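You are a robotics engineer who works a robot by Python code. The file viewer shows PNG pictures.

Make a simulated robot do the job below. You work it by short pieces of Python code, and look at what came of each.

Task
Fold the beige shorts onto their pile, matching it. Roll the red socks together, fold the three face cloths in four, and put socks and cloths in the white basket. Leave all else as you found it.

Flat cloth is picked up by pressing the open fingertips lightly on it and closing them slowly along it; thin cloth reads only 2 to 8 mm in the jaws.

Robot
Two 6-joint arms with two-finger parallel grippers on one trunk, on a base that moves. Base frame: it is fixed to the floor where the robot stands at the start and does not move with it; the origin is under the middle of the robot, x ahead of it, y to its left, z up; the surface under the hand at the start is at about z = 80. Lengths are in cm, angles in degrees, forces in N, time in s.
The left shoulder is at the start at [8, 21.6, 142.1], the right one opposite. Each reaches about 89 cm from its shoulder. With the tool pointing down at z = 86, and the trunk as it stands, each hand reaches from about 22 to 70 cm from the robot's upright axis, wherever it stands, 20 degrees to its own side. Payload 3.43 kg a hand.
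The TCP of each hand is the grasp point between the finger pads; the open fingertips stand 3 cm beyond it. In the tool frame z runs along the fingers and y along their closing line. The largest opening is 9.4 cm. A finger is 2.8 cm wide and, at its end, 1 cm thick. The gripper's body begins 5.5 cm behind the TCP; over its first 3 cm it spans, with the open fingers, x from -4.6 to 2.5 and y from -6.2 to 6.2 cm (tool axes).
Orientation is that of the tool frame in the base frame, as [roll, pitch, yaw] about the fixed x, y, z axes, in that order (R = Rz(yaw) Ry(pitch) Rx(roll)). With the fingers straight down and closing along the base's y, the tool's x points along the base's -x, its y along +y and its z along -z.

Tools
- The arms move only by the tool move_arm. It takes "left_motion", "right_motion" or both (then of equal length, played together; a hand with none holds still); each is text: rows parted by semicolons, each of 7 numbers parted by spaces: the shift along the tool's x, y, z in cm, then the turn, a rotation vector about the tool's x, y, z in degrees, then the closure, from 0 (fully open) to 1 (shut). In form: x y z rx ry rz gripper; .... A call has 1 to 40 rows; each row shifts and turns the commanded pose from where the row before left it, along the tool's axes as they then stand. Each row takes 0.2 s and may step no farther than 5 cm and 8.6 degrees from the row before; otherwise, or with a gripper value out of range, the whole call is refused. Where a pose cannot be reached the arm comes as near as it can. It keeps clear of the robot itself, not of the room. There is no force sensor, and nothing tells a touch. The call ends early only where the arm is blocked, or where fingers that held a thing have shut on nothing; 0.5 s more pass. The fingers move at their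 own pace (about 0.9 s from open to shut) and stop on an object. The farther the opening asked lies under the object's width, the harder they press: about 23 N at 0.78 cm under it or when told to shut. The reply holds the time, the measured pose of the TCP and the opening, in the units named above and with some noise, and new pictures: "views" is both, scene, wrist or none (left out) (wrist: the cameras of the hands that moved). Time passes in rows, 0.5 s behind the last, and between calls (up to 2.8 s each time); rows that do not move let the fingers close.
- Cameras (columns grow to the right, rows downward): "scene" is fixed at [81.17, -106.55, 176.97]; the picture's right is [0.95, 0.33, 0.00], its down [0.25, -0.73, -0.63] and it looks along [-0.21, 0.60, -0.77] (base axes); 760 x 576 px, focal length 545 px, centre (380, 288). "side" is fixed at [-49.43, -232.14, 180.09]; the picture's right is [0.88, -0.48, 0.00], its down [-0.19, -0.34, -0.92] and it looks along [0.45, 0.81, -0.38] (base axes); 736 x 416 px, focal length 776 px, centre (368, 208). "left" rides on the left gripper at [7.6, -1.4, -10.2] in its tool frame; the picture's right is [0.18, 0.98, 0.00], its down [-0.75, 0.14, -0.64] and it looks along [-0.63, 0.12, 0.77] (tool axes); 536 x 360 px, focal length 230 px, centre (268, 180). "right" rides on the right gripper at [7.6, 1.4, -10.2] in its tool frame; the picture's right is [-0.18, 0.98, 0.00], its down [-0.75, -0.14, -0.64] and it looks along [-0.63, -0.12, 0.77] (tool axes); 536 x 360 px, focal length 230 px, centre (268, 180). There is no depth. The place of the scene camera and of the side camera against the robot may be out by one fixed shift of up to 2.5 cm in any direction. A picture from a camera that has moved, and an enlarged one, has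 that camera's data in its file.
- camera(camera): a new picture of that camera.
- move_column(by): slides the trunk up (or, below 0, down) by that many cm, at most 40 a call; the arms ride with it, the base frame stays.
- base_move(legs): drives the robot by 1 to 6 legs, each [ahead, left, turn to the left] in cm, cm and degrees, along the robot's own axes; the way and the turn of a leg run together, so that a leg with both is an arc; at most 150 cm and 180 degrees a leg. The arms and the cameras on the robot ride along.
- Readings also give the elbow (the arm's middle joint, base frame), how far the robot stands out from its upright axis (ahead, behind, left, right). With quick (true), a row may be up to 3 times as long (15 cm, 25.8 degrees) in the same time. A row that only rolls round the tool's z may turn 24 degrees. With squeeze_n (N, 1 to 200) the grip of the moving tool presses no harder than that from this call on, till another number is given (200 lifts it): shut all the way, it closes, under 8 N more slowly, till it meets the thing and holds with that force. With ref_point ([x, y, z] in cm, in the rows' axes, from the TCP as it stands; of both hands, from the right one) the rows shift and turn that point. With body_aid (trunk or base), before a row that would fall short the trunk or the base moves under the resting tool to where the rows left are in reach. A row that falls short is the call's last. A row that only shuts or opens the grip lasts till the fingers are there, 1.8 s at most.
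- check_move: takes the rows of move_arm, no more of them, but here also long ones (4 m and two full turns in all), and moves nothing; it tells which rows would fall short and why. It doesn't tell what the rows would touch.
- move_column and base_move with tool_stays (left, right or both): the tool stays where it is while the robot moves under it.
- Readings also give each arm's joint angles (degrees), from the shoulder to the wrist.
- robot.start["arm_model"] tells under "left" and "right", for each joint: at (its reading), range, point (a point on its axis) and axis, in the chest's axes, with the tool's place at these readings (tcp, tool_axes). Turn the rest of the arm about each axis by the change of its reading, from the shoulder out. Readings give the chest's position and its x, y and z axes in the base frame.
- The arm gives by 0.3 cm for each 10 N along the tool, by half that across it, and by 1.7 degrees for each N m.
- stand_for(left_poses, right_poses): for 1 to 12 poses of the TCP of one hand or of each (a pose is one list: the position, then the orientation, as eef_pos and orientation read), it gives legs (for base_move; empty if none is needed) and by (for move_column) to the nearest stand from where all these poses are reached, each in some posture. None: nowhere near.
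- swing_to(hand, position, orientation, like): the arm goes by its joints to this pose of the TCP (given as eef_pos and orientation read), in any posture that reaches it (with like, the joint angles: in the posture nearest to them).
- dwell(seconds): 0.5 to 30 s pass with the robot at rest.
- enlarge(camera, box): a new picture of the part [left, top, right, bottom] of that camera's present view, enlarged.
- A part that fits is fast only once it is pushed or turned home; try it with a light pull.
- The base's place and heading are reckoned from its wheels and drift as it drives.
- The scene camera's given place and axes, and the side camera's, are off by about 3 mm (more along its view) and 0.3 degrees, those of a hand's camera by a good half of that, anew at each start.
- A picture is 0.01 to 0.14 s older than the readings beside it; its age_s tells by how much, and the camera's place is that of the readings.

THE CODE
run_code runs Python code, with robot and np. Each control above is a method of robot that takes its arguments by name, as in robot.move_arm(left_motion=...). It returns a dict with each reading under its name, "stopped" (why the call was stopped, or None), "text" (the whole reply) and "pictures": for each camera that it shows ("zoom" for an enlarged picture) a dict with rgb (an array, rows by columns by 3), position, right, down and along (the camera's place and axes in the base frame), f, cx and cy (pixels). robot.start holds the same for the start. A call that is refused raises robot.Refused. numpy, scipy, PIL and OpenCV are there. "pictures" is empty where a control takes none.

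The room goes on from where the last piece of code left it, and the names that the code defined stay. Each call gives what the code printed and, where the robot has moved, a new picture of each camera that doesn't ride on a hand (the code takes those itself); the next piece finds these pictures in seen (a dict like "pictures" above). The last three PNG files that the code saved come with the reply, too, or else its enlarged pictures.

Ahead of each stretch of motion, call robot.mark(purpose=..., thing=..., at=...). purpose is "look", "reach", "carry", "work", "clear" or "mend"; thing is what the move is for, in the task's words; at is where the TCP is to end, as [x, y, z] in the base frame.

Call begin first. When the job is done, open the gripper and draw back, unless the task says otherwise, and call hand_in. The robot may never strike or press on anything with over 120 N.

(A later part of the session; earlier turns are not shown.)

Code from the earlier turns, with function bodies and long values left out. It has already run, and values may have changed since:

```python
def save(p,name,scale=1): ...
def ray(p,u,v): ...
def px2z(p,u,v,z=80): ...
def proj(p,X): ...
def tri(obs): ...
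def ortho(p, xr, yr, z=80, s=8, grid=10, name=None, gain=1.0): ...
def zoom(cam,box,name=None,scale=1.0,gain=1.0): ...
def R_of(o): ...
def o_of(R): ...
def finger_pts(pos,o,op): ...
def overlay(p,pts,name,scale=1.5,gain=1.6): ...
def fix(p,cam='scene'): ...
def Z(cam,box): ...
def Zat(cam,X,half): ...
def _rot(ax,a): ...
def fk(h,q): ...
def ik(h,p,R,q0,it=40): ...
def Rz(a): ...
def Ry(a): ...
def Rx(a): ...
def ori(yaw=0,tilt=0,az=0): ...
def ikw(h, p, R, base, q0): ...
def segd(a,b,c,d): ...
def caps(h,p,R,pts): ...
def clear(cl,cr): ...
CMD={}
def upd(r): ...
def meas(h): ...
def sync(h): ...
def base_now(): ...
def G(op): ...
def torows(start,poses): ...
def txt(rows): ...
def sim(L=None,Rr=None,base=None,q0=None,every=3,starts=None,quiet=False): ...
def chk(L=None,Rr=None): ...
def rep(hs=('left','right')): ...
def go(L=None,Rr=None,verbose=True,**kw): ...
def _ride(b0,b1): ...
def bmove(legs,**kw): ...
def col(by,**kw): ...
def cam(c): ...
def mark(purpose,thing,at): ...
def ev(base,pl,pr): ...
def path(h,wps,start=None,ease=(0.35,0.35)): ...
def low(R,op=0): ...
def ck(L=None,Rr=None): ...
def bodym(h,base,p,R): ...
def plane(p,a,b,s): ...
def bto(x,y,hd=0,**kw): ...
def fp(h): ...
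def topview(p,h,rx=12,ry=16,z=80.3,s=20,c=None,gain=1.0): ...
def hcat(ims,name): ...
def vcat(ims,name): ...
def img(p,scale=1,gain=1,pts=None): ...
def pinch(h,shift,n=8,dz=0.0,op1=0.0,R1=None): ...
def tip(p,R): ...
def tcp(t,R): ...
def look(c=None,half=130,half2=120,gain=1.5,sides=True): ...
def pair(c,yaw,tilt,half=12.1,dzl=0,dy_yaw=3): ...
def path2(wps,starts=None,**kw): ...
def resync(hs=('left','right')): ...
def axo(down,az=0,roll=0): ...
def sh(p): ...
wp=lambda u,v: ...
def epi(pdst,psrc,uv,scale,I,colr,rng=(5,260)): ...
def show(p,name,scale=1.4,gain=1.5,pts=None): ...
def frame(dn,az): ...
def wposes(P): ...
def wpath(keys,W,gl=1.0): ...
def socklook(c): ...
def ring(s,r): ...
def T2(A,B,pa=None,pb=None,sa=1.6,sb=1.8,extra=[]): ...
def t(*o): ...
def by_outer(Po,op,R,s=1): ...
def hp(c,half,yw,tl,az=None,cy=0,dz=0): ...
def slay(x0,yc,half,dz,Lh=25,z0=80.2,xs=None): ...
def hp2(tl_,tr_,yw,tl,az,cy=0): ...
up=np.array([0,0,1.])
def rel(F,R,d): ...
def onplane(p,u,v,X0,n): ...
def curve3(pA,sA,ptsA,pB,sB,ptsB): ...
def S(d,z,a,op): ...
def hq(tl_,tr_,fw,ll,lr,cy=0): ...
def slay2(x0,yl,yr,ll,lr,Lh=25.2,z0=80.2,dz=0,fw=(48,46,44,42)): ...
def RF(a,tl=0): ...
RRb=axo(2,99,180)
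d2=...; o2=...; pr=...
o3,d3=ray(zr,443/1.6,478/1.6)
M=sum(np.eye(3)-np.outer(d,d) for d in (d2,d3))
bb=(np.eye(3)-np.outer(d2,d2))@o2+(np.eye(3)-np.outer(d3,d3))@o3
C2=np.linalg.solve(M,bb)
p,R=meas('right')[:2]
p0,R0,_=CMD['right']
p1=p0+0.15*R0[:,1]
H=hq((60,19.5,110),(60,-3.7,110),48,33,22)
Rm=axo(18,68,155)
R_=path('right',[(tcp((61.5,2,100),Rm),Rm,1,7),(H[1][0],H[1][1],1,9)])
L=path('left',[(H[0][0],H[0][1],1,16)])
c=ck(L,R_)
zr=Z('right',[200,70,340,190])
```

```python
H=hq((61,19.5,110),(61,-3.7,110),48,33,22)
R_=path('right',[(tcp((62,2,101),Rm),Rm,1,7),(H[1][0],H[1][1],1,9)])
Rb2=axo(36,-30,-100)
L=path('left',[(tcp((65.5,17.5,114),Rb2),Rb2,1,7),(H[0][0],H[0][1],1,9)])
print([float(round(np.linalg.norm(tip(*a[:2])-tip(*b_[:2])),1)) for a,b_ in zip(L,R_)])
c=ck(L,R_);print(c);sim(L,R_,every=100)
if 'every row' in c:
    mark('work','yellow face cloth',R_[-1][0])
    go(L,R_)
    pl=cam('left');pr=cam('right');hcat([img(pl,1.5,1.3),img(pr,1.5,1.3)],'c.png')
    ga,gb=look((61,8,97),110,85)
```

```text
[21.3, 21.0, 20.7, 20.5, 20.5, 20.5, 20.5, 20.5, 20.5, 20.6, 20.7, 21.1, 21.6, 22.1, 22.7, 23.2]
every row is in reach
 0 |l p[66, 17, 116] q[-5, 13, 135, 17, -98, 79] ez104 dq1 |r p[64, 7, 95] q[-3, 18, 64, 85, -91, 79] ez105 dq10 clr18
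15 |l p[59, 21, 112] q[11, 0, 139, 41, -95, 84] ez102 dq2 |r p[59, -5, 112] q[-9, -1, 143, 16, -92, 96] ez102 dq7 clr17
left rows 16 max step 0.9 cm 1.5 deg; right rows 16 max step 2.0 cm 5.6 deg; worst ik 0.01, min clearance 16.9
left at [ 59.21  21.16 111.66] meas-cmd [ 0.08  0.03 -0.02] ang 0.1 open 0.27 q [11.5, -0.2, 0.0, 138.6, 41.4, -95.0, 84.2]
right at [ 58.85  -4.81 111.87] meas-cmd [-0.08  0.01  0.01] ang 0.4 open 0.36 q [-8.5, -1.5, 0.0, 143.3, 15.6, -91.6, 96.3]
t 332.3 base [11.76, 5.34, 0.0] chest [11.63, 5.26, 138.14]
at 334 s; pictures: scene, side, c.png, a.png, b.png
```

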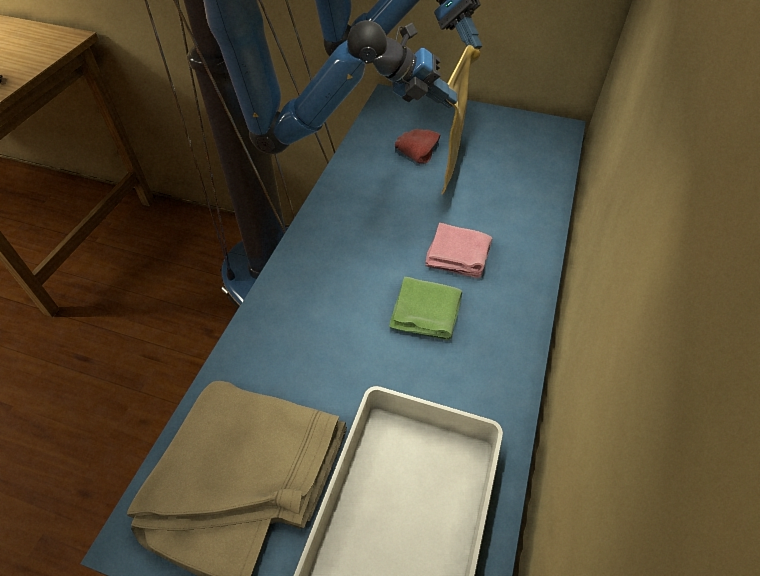

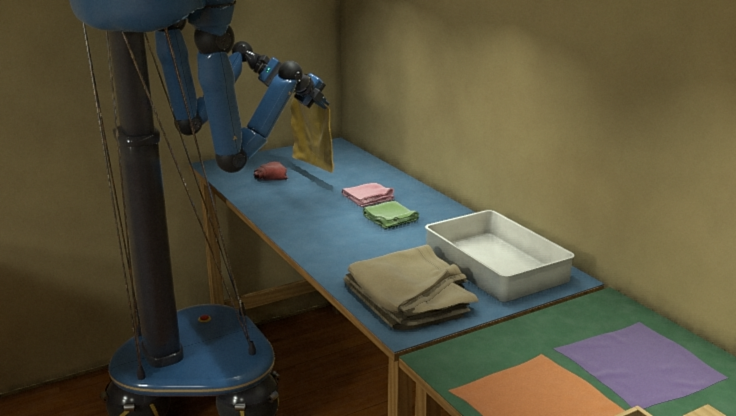

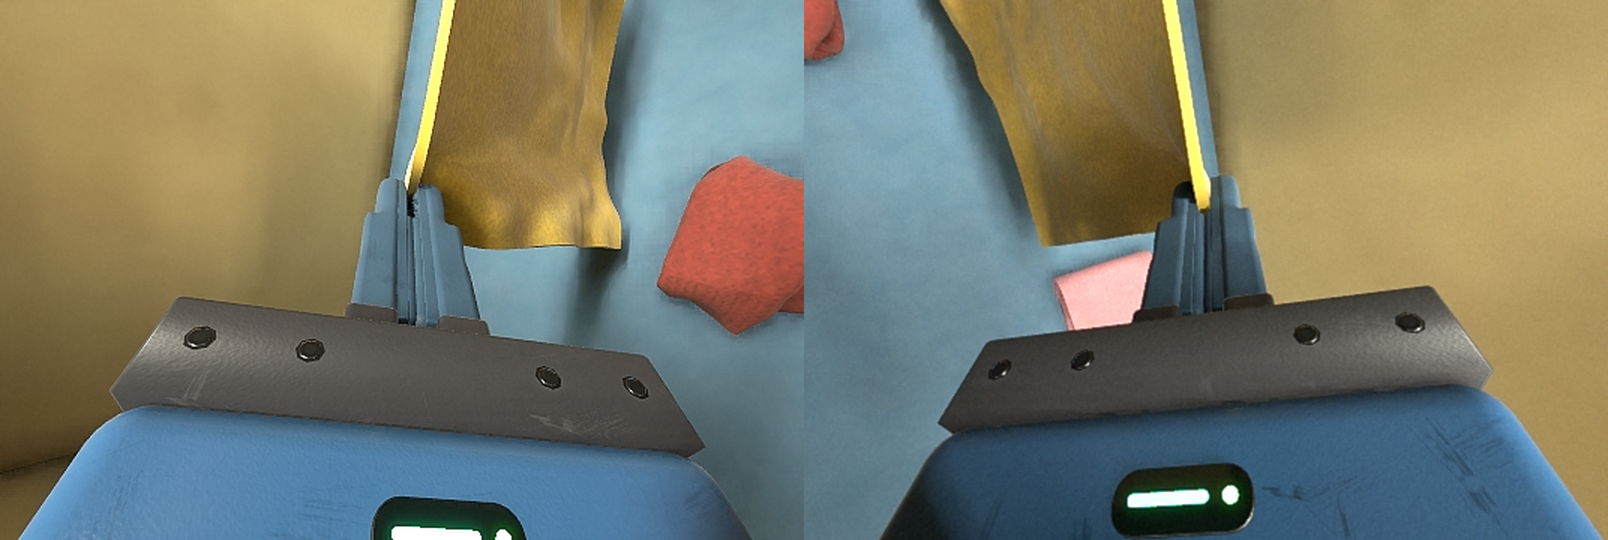

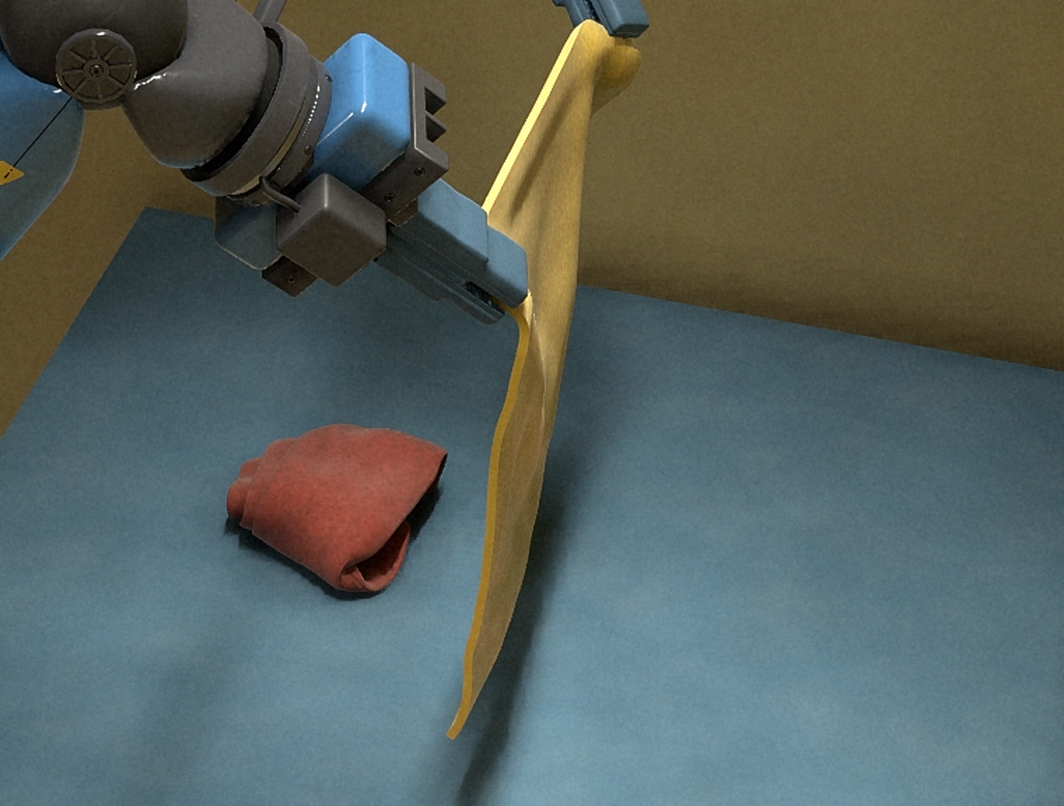

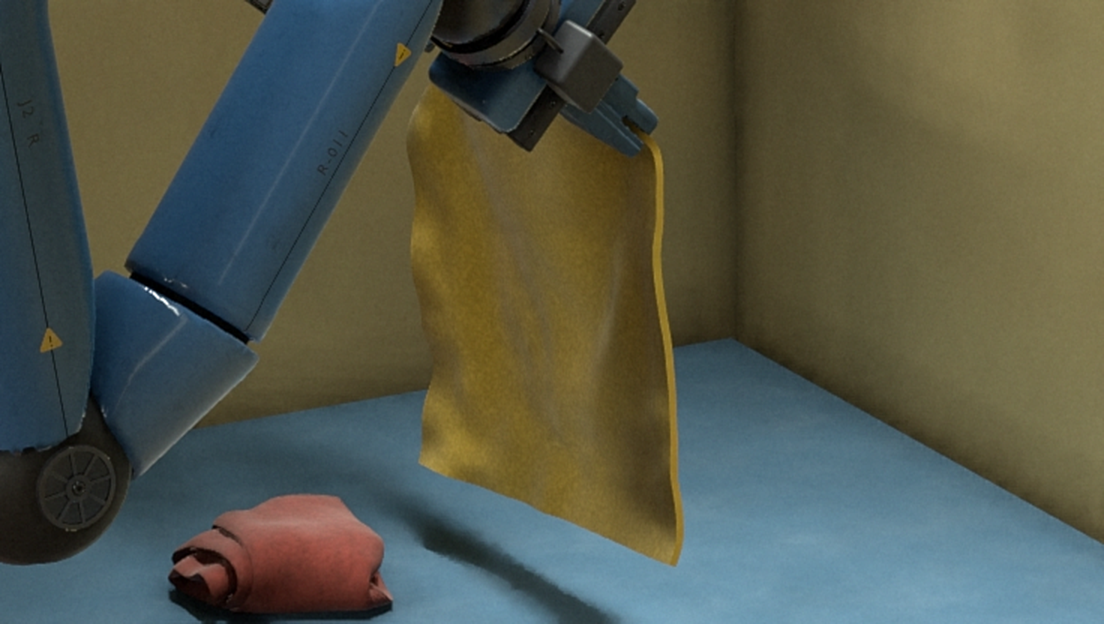

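```python
A=sh(ga);B=sh(gb)
print('BR',t((A,1.4,451,738),(B,1.5,675,564),(pr,1.5,1042-804,246)))
print('BL',t((pl,1.5,621,248),(B,1.5,419,462)))
print('tips',tip(*meas('left')[:2]),tip(*meas('right')[:2]))
```

```text
BR (array([60.98, -6.57, 86.58]), array([0.15, 0.13, 0.07]))
BL (array([56.87, 18.77, 85.59]), array([0.19, 0.19]))
tips [ 61.0784382   19.52474068 109.97629407] [ 60.92694741  -3.68299695 110.02171604]
at 334 s; pictures: none, as the robot has not moved
```

```python
w=slay2(62.0,19.55,-3.65,33,22,Lh=24.4,dz=0.4)
L,R_=path2(w);c=ck(L,R_);print(c)
if 'every row' in c:
    mark('work','yellow face cloth',R_[-1][0])
    go(L,R_)
    pl=cam('left');pr=cam('right')
    hcat([img(pl,1.5,1.3),img(pr,1.5,1.3)],'c.png')
    ga,gb=look((70,8,84),95,70)
```

```text
every row is in reach
left at [79.47 21.12 92.65] meas-cmd [ 0.12 -0.06 -0.07] ang 0.3 open 0.27 q [6.5, 21.4, 0.0, 74.6, 42.3, -64.8, 62.9]
right at [79.25 -4.7  92.16] meas-cmd [0.08 0.07 0.04] ang 0.3 open 0.36 q [-4.7, 18.4, 0.0, 80.6, 22.5, -57.5, 81.4]
t 337.8 base [11.77, 5.34, 0.0] chest [11.71, 5.26, 138.14]
at 338 s; pictures: scene, side, c.png, a.png, b.png
```

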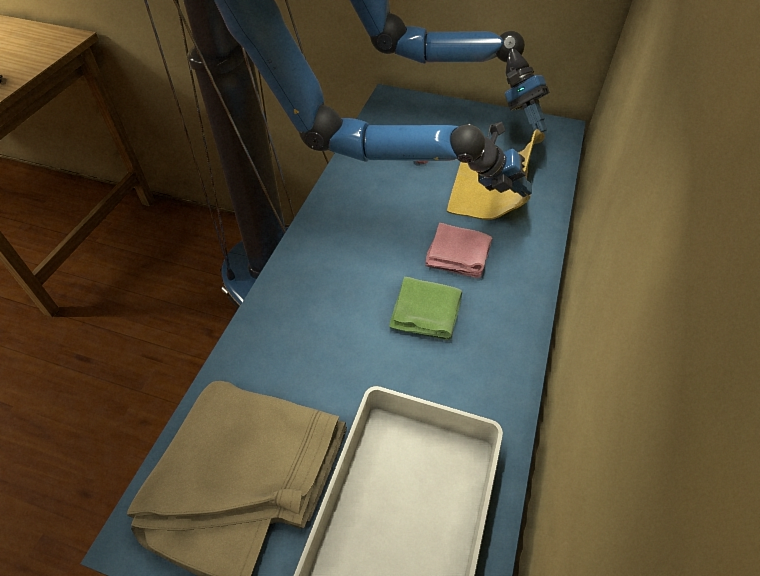

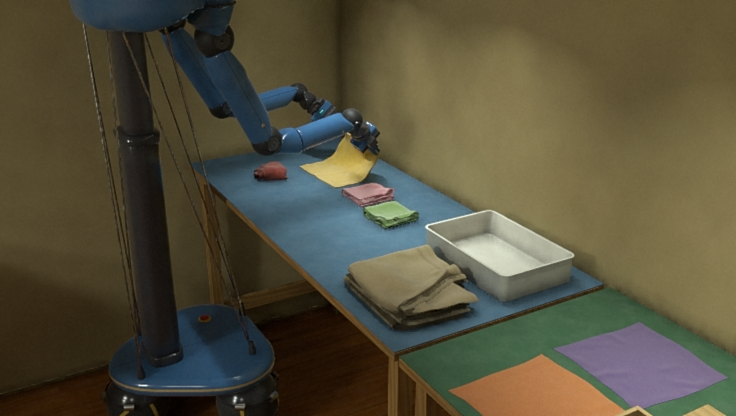

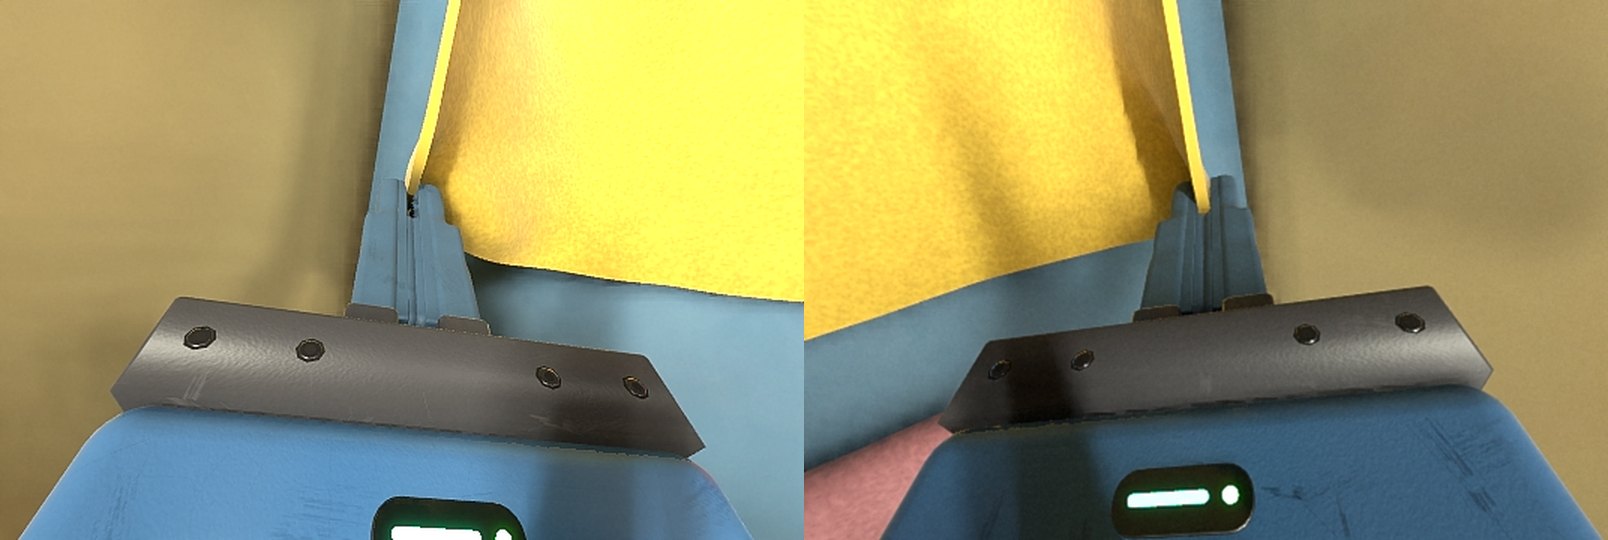

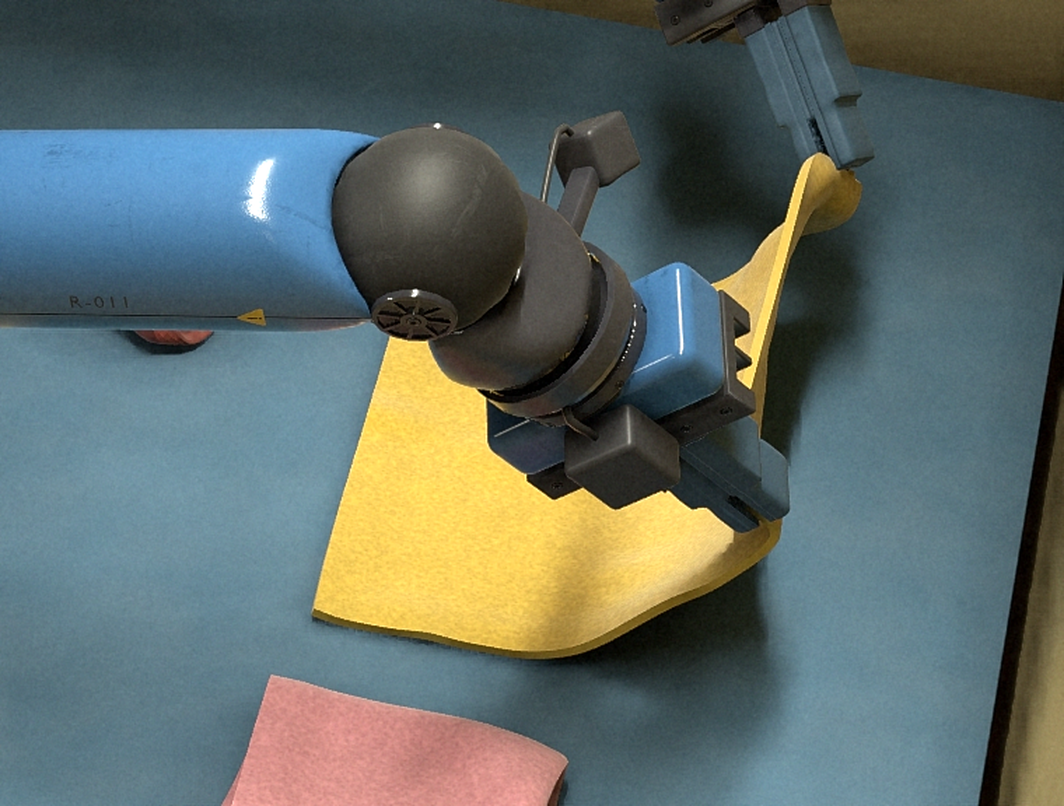

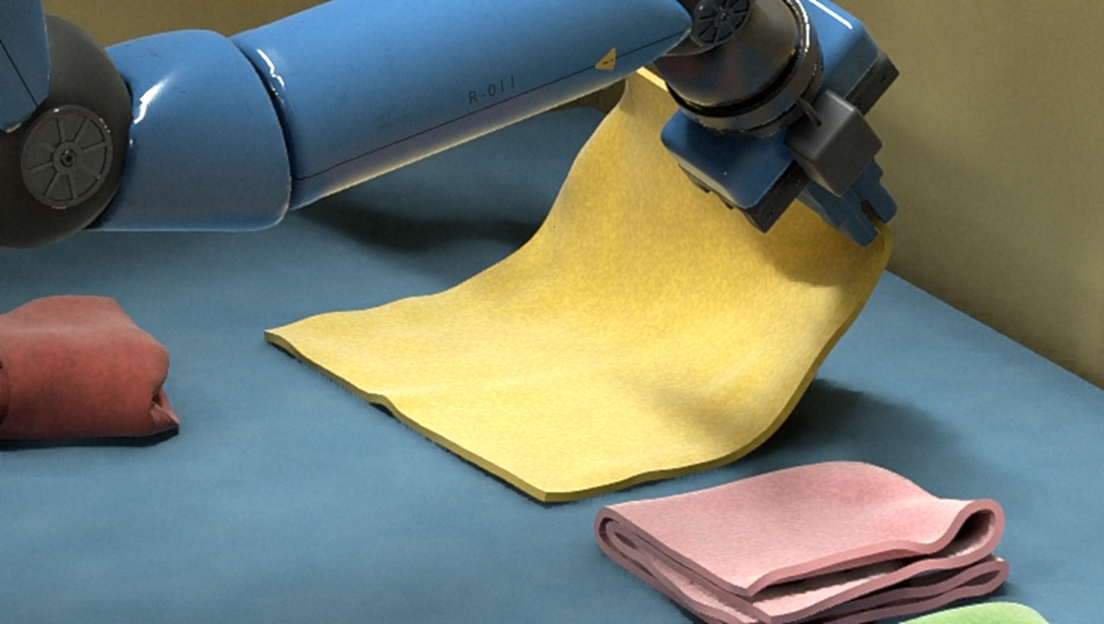

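```python
A=sh(ga);B=sh(gb)
print('BR',t((A,1.4,313,609),(B,1.5,546,493)),px2z(A,313/1.4,609/1.4,80.5))
print('BL',px2z(B,265/1.5,331/1.5,80.5),px2z(B,265/1.5,331/1.5,80.7))
print('near edge by scene',[np.round(px2z(A,u/1.4,v/1.4,80.5),2) for u,v in ((313,609),(352,465),(389,338))])
print('left edge by wrist',[np.round(px2z(pl,u/1.5,v/1.5,80.5),2) for u,v in ((800,302),(700,292),(600,279))])
print('right edge by wrist',[np.round(px2z(pr,u/1.5,v/1.5,80.5),2) for u,v in ((2,335),(100,305),(200,275))])
print('right edge by scene',[np.round(px2z(A,u/1.4,v/1.4,80.5),2) for u,v in ((313,609),(400,628),(500,649))])
print('tips',tip(*meas('left')[:2]),tip(*meas('right')[:2]))
for f,ll,lr in ((38,33,22),(35,30,20)):
    H=hq((64,0,82),(64,-22,82),f,ll,lr);print(f,[round(h[0][2]-low(h[1],2.2),2) for h in H])
za=Z('left',[220,80,340,180]);zb=Z('right',[210,80,330,180]);hcat([img(za,1.3,1.0),img(zb,1.3,1.0)],'c.png')
```

```text
BR (array([62.65, -5.61, 80.6 ]), array([0.12, 0.12])) [62.71063677 -5.65402619 80.5       ]
BL [60.6803187  21.00753025 80.5       ] [60.45414963 20.48764932 80.7       ]
near edge by scene [array([62.71, -5.65, 80.5 ]), array([61.93,  4.67, 80.5 ]), array([61.31, 14.63, 80.5 ])]
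left edge by wrist [array([66.26, 20.67, 80.5 ]), array([69.62, 21.  , 80.5 ]), array([74.  , 21.25, 80.5 ])]
right edge by wrist [array([65.86, -5.5 , 80.5 ]), array([69.25, -5.46, 80.5 ]), array([73.69, -5.44, 80.5 ])]
right edge by scene [array([62.71, -5.65, 80.5 ]), array([66.75, -5.59, 80.5 ]), array([71.33, -5.46, 80.5 ])]
tips [81.14868105 19.47306721 90.78730241] [81.11980153 -3.57238873 90.10273602]
38 [np.float64(80.32), np.float64(80.49)]
35 [np.float64(80.43), np.float64(80.59)]
at 338 s; pictures: c.png
```

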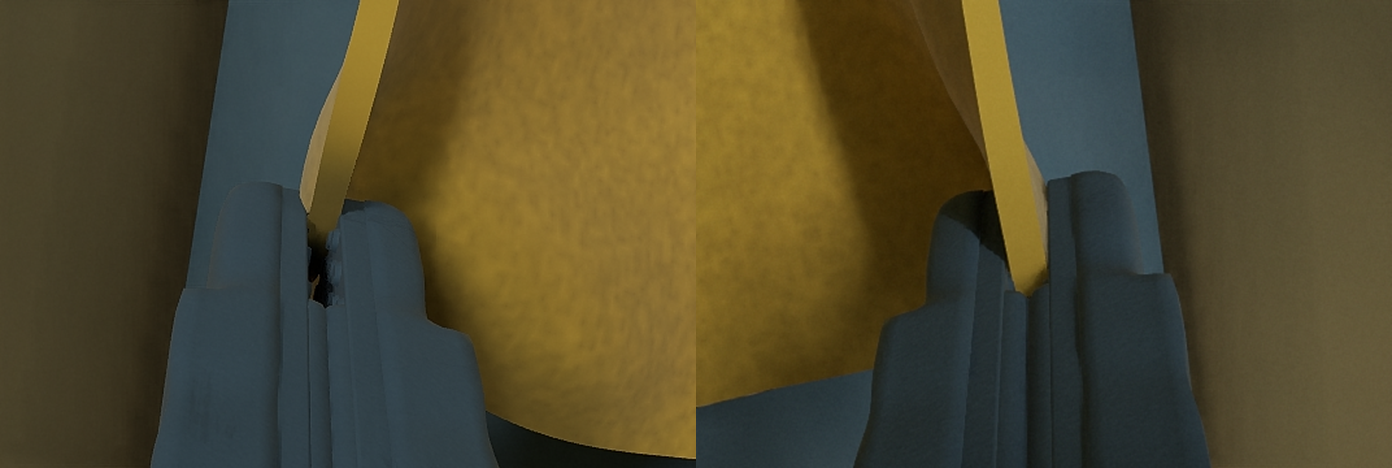

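```python
cy=4.0;ex=Rz(cy)[:,0];ey=Rz(cy)[:,1]
FL=np.array([62.05,18.65,82.05]);FR=np.array([64.9,-3.95,82.2])
Rl=Rz(cy)@ori(38,39,-58);Rr=hq(FL,FR,37,30,21,cy)[1][1]
print(tcp(FL,Rl)[2]-low(Rl,2.2),tcp(FR,Rr)[2]-low(Rr,2.2))
Rl1=ori(62,46,-48);Rl2=ori(50,42,-52)
L=path('left',[(tcp((74,19.4,91.8),Rl1),Rl1,1,3),(tcp(FL+6.3*ex+up*7.1,Rl2),Rl2,1,3),(tcp(FL+.4*ex+up*.5,Rl),Rl,1,5)])
Rr1=hq(FL,FR,41,30,22,1.5)[1][1];Rr2=hq(FL,FR,39,30,22,3)[1][1]
R_=path('right',[(tcp((75,-3.7,91.3),Rr1),Rr1,1,3),(tcp(FR+5.8*ex+up*6.5,Rr2),Rr2,1,3),(tcp(FR+.4*ex+up*.5,Rr),Rr,1,5)])
c=ck(L,R_);print(c);sim(L,R_,every=5)
if 'every row' in c:
    mark('work','yellow face cloth',R_[-1][0])
    go(L,R_)
    pl=cam('left');pr=cam('right')
    hcat([img(pl,1.5,1.3),img(pr,1.5,1.3)],'c.png')
    ga,gb=look((63,9,82),90,62)
```

```text
80.78421247113829 80.72558419516535
every row is in reach
 0 |l p[78, 21, 93] q[7, 19, 79, 40, -69, 61] ez105 dq5 |r p[78, -5, 93] q[-5, 16, 85, 22, -60, 82] ez104 dq4 clr17
 5 |l p[67, 21, 91] q[7, 6, 98, 35, -81, 45] ez103 dq4 |r p[69, -5, 91] q[-5, 4, 99, 23, -65, 81] ez102 dq2 clr17
10 |l p[61, 20, 85] q[6, -2, 97, 34, -76, 33] ez102 dq2 |r p[64, -5, 85] q[-5, -4, 98, 24, -59, 78] ez102 dq1 clr18
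left rows 11 max step 2.7 cm 5.0 deg; right rows 11 max step 2.4 cm 0.8 deg; worst ik 0.01, min clearance 17.1
left at [61.43 20.18 84.91] meas-cmd [ 0.09 -0.03  0.03] ang 0.2 open 0.27 q [6.2, -1.9, 0.0, 96.9, 34.3, -75.8, 32.7]
right at [63.65 -5.1  84.92] meas-cmd [-0.04  0.01 -0.02] ang 0.4 open 0.36 q [-5.2, -3.9, 0.0, 97.8, 24.0, -58.9, 77.8]
t 340.7 base [11.76, 5.34, 0.0] chest [11.62, 5.24, 138.14]
at 341 s; pictures: scene, side, c.png, a.png, b.png
```

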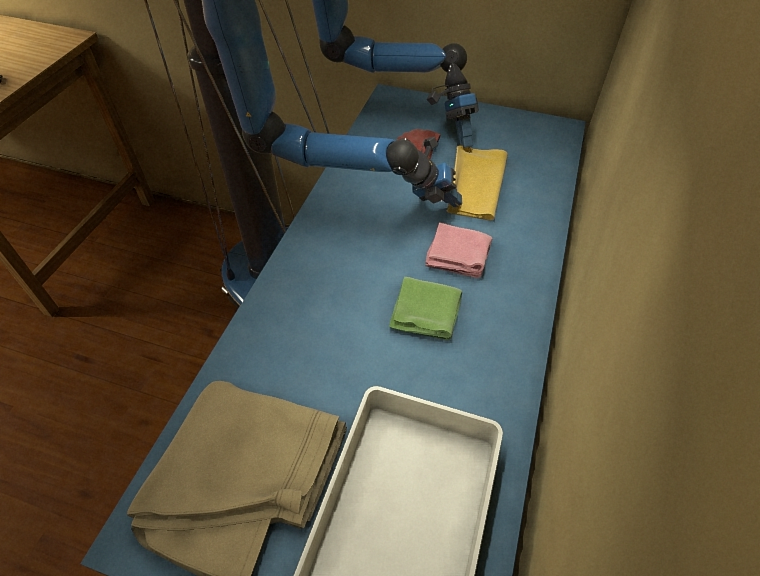

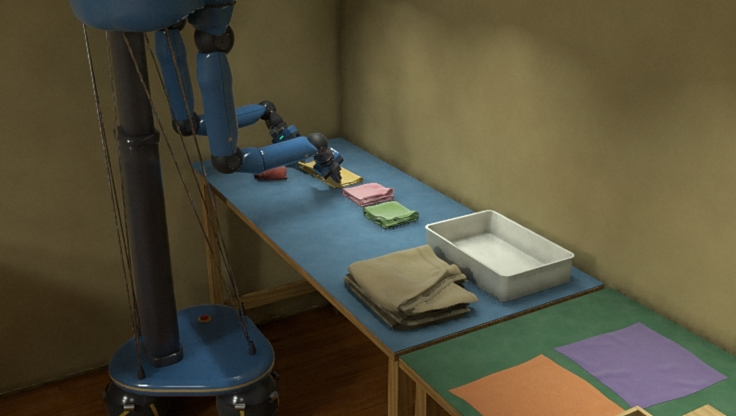

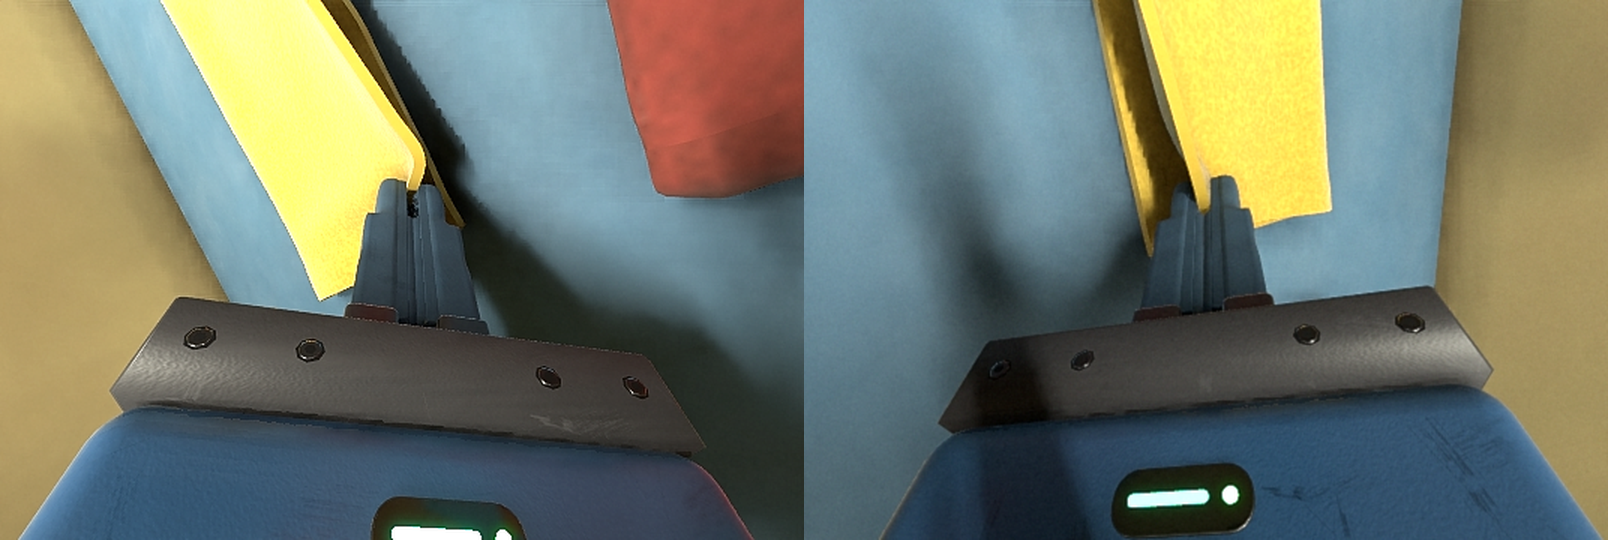

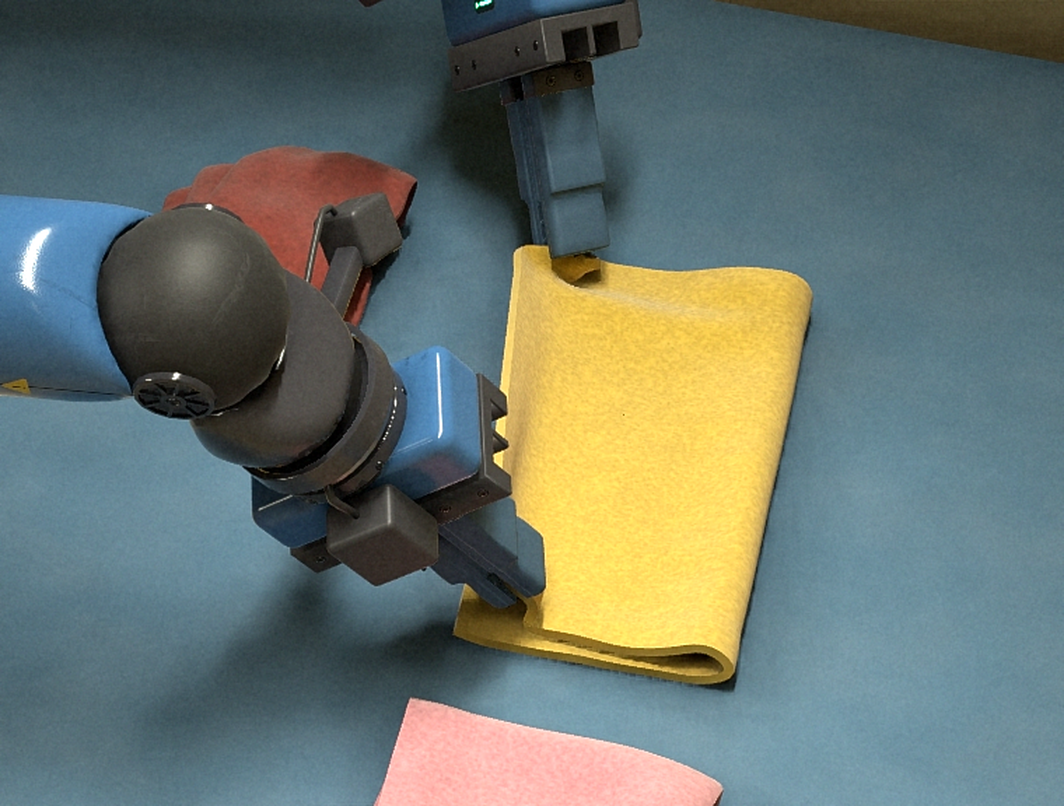

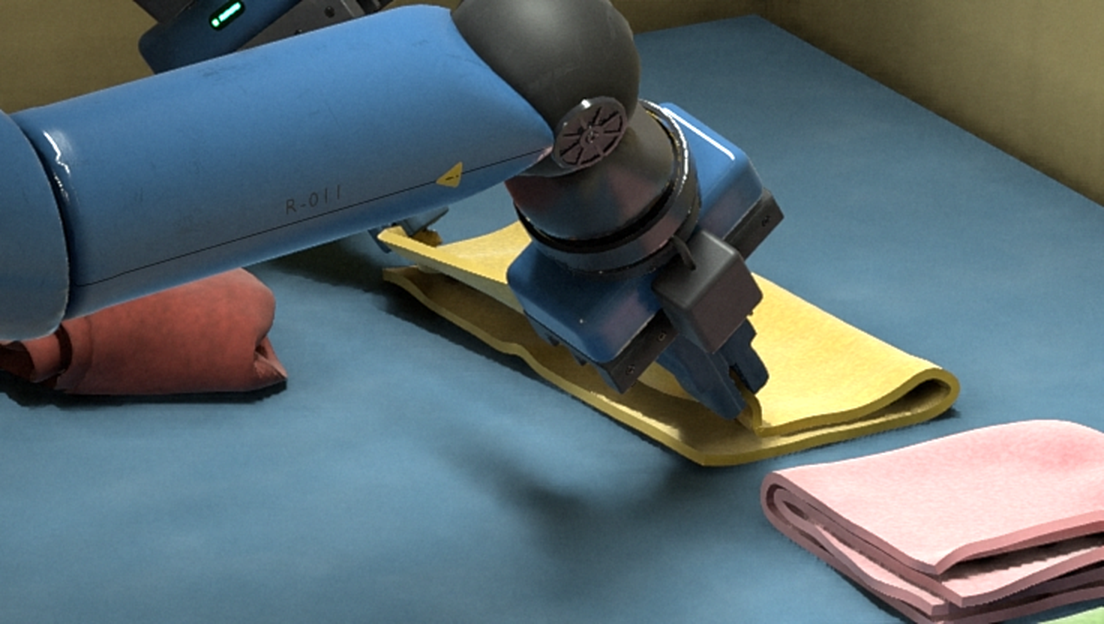

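```python
A=sh(ga);B=sh(gb)
print('foldR',t((A,1.4,736,665),(B,1.5,960,385)),t((A,1.4,736,665),(pr,1.5,1333-804,210)))
print('foldL',t((A,1.4,812,292),(pl,1.5,319,300)))
print('BR',t((A,1.4,454,630),(B,1.5,705,458)))
print('BL',t((pl,1.5,463,222),(B,1.5,384,270)))
# basket and socks for the next part
bk=Zat('scene',(75,-80,84),150);show(bk,'a.png',1.4,1.1)
bs=Zat('side',(75,-80,84),90);show(bs,'b.png',1.5,1.2)
```

```text
foldR (array([74.68, -4.51, 81.1 ]), array([0.08, 0.08])) (array([74.8 , -5.31, 81.83]), array([0.08, 0.08]))
foldL (array([73.08, 21.06, 81.83]), array([0.06, 0.06]))
BR (array([62.63, -5.63, 80.53]), array([0.13, 0.13]))
BL (array([60.6 , 20.33, 80.95]), array([0.27, 0.27]))
at 341 s; pictures: a.png, b.png
```

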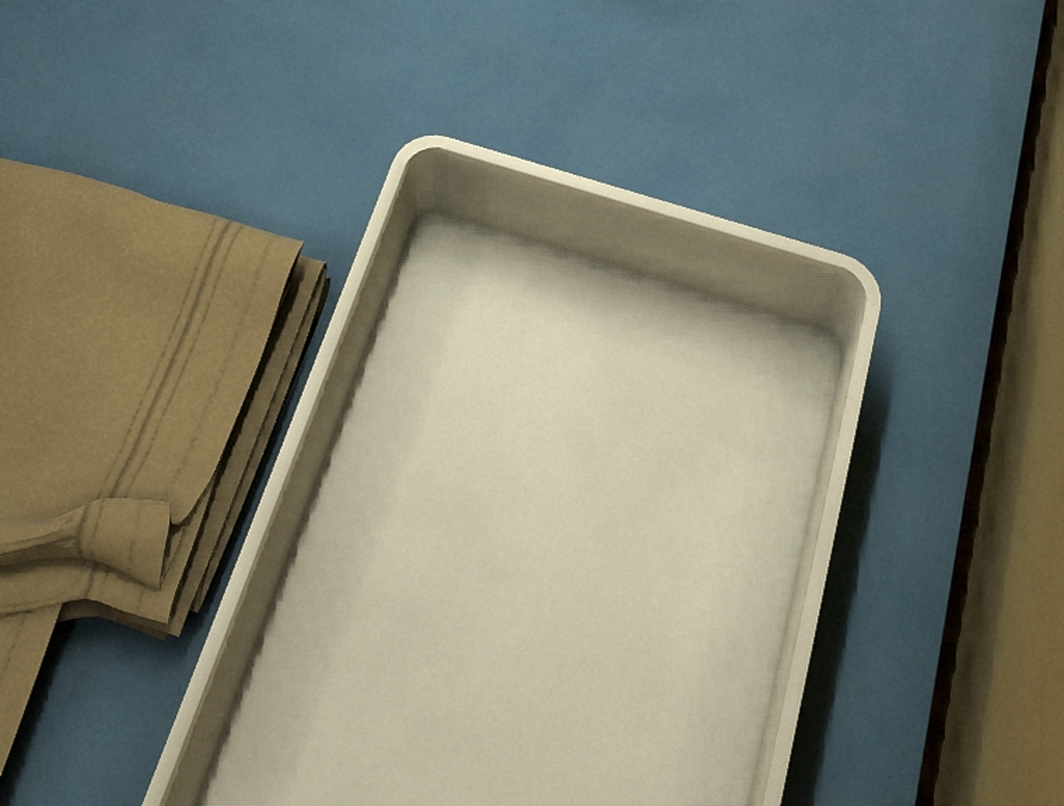

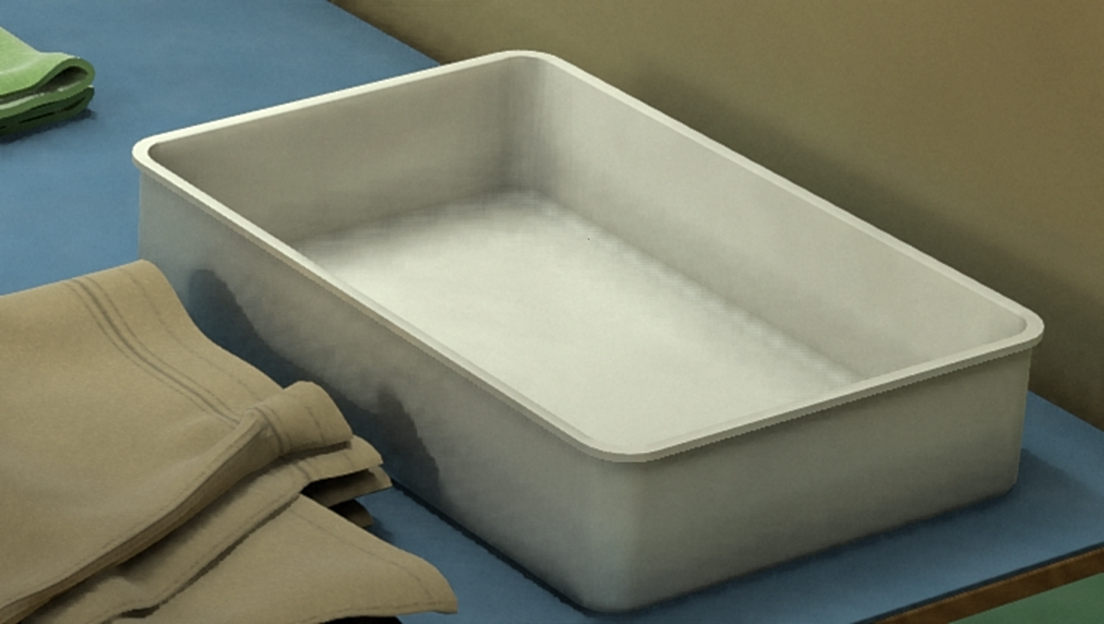

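```python
FL=np.array([62.0,18.75,82.0]);FR=np.array([64.8,-3.95,82.15])
dl=(-0.6*ex+0.8*ey);dr=(-ex-0.45*ey);dr/=np.linalg.norm(dr)
L=rel(FL,Rl,dl)[1:];R_=rel(FR,Rr,dr)[1:]
cy2=2.0;RP=Rz(cy2)@Rx(7)@ori(0,7,0)
RS=ori(-15,12,0)
L+=path('left',[(tcp(FL+dl*4.5+up*5,Rl),Rl,G(3),3),(tcp((67.3,1,89),RP),Rz(8)@RP,G(5),9),(tcp((68.6,-3.6,85),RP),RP,G(5.2),3)],L[-1])
R_+=path('right',[(tcp(FR+dr*5.5+up*5,Rr),Rr,G(3),3),(tcp((52,-22,91),RS),RS,G(6),12)],R_[-1])
c=ck(L,R_);print(c);sim(L,R_)
Lx=path('left',[(tcp((68.6,-3.6,80.4),RP),RP,G(5.2),4)],L[-1]);print(ck(L+Lx,R_+[R_[-1]]*4))
```

```text
every row is in reach
 0 |l p[61, 20, 84] q[7, -3, 97, 35, -75, 32] ez102 dq1 |r p[63, -5, 84] q[-5, -5, 97, 24, -58, 78] ez102 dq1 clr18
 3 |l p[61, 21, 85] q[7, -3, 97, 35, -76, 32] ez102 dq1 |r p[63, -5, 85] q[-5, -5, 99, 24, -58, 78] ez102 dq1 clr18
 6 |l p[58, 23, 86] q[12, -6, 103, 36, -81, 29] ez102 dq2 |r p[60, -7, 86] q[-2, -10, 106, 25, -62, 76] ez102 dq3 clr22
 9 |l p[58, 23, 90] q[10, -5, 110, 30, -89, 32] ez102 dq5 |r p[58, -8, 90] q[0, -12, 116, 24, -73, 73] ez102 dq5 clr23
12 |l p[61, 16, 91] q[-9, 5, 107, 13, -96, 39] ez102 dq7 |r p[56, -12, 92] q[5, -10, 121, 21, -88, 55] ez102 dq6 clr18
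15 |l p[65, 6, 92] q[-26, 21, 88, -2, -101, 42] ez106 dq8 |r p[54, -16, 93] q[10, -9, 124, 16, -99, 36] ez102 dq7 clr13
18 |l p[68, -1, 91] q[-34, 34, 65, -10, -98, 39] ez110 dq6 |r p[52, -20, 94] q[13, -8, 126, 9, -106, 16] ez102 dq6 clr9
20 |l p[68, -4, 88] q[-36, 38, 52, -10, -89, 37] ez112 dq5 |r p[51, -22, 94] q[12, -8, 127, 3, -107, 4] ez102 dq6 clr9
left rows 21 max step 3.7 cm 6.2 deg; right rows 21 max step 2.0 cm 6.1 deg; worst ik 0.01, min clearance 8.6
every row is in reach
at 341 s; pictures: scene, side
```

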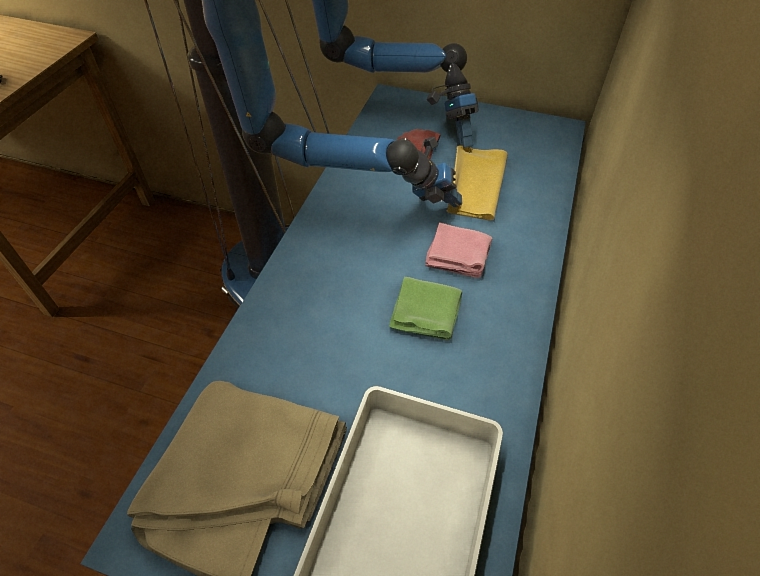

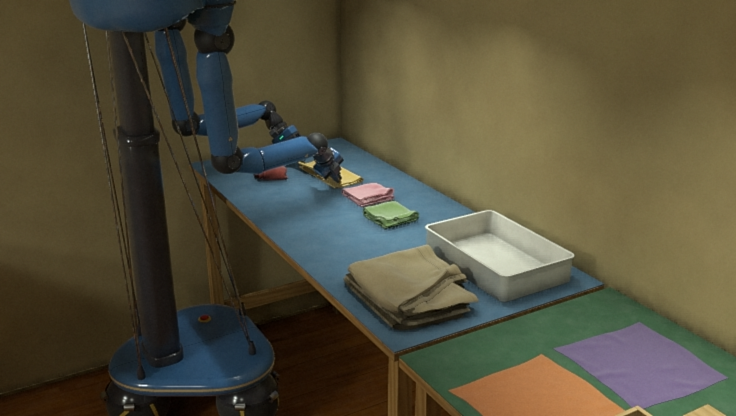

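```python
mark('work','yellow face cloth',R_[0][0])
go(L[:6],R_[:6])
mark('reach','yellow face cloth',L[-1][0])
go(L[6:],R_[6:])
pl=cam('left');pr=cam('right')
hcat([img(pl,1.5,1.3),img(pr,1.5,1.3)],'c.png')
ga,gb=look((64,9,82),85,62)
```

```text
left at [58.58 22.98 84.89] meas-cmd [ 0.05 -0.02 -0.04] ang 0.1 open 2.16 q [11.8, -5.7, 0.0, 100.8, 35.8, -79.1, 28.1]
right at [60.01 -6.85 84.98] meas-cmd [-0.01 -0.01 -0.01] ang 0.4 open 2.24 q [-2.4, -9.8, 0.0, 103.7, 25.6, -60.1, 74.9]
t 347.3 base [11.76, 5.34, 0.0] chest [11.65, 5.25, 138.14]
left at [68.29 -4.01 87.96] meas-cmd [ 0.04 -0.03  0.  ] ang 0.3 open 5.31 q [-35.8, 38.3, 0.0, 51.5, -9.6, -88.6, 37.6]
right at [ 51.46 -22.    93.92] meas-cmd [ 0.08  0.   -0.01] ang 0.2 open 6.03 q [11.8, -8.1, 0.0, 127.3, 2.5, -107.2, 4.1]
t 350.8 base [11.76, 5.34, 0.0] chest [11.63, 5.26, 138.14]
at 351 s; pictures: scene, side, c.png, a.png, b.png
```

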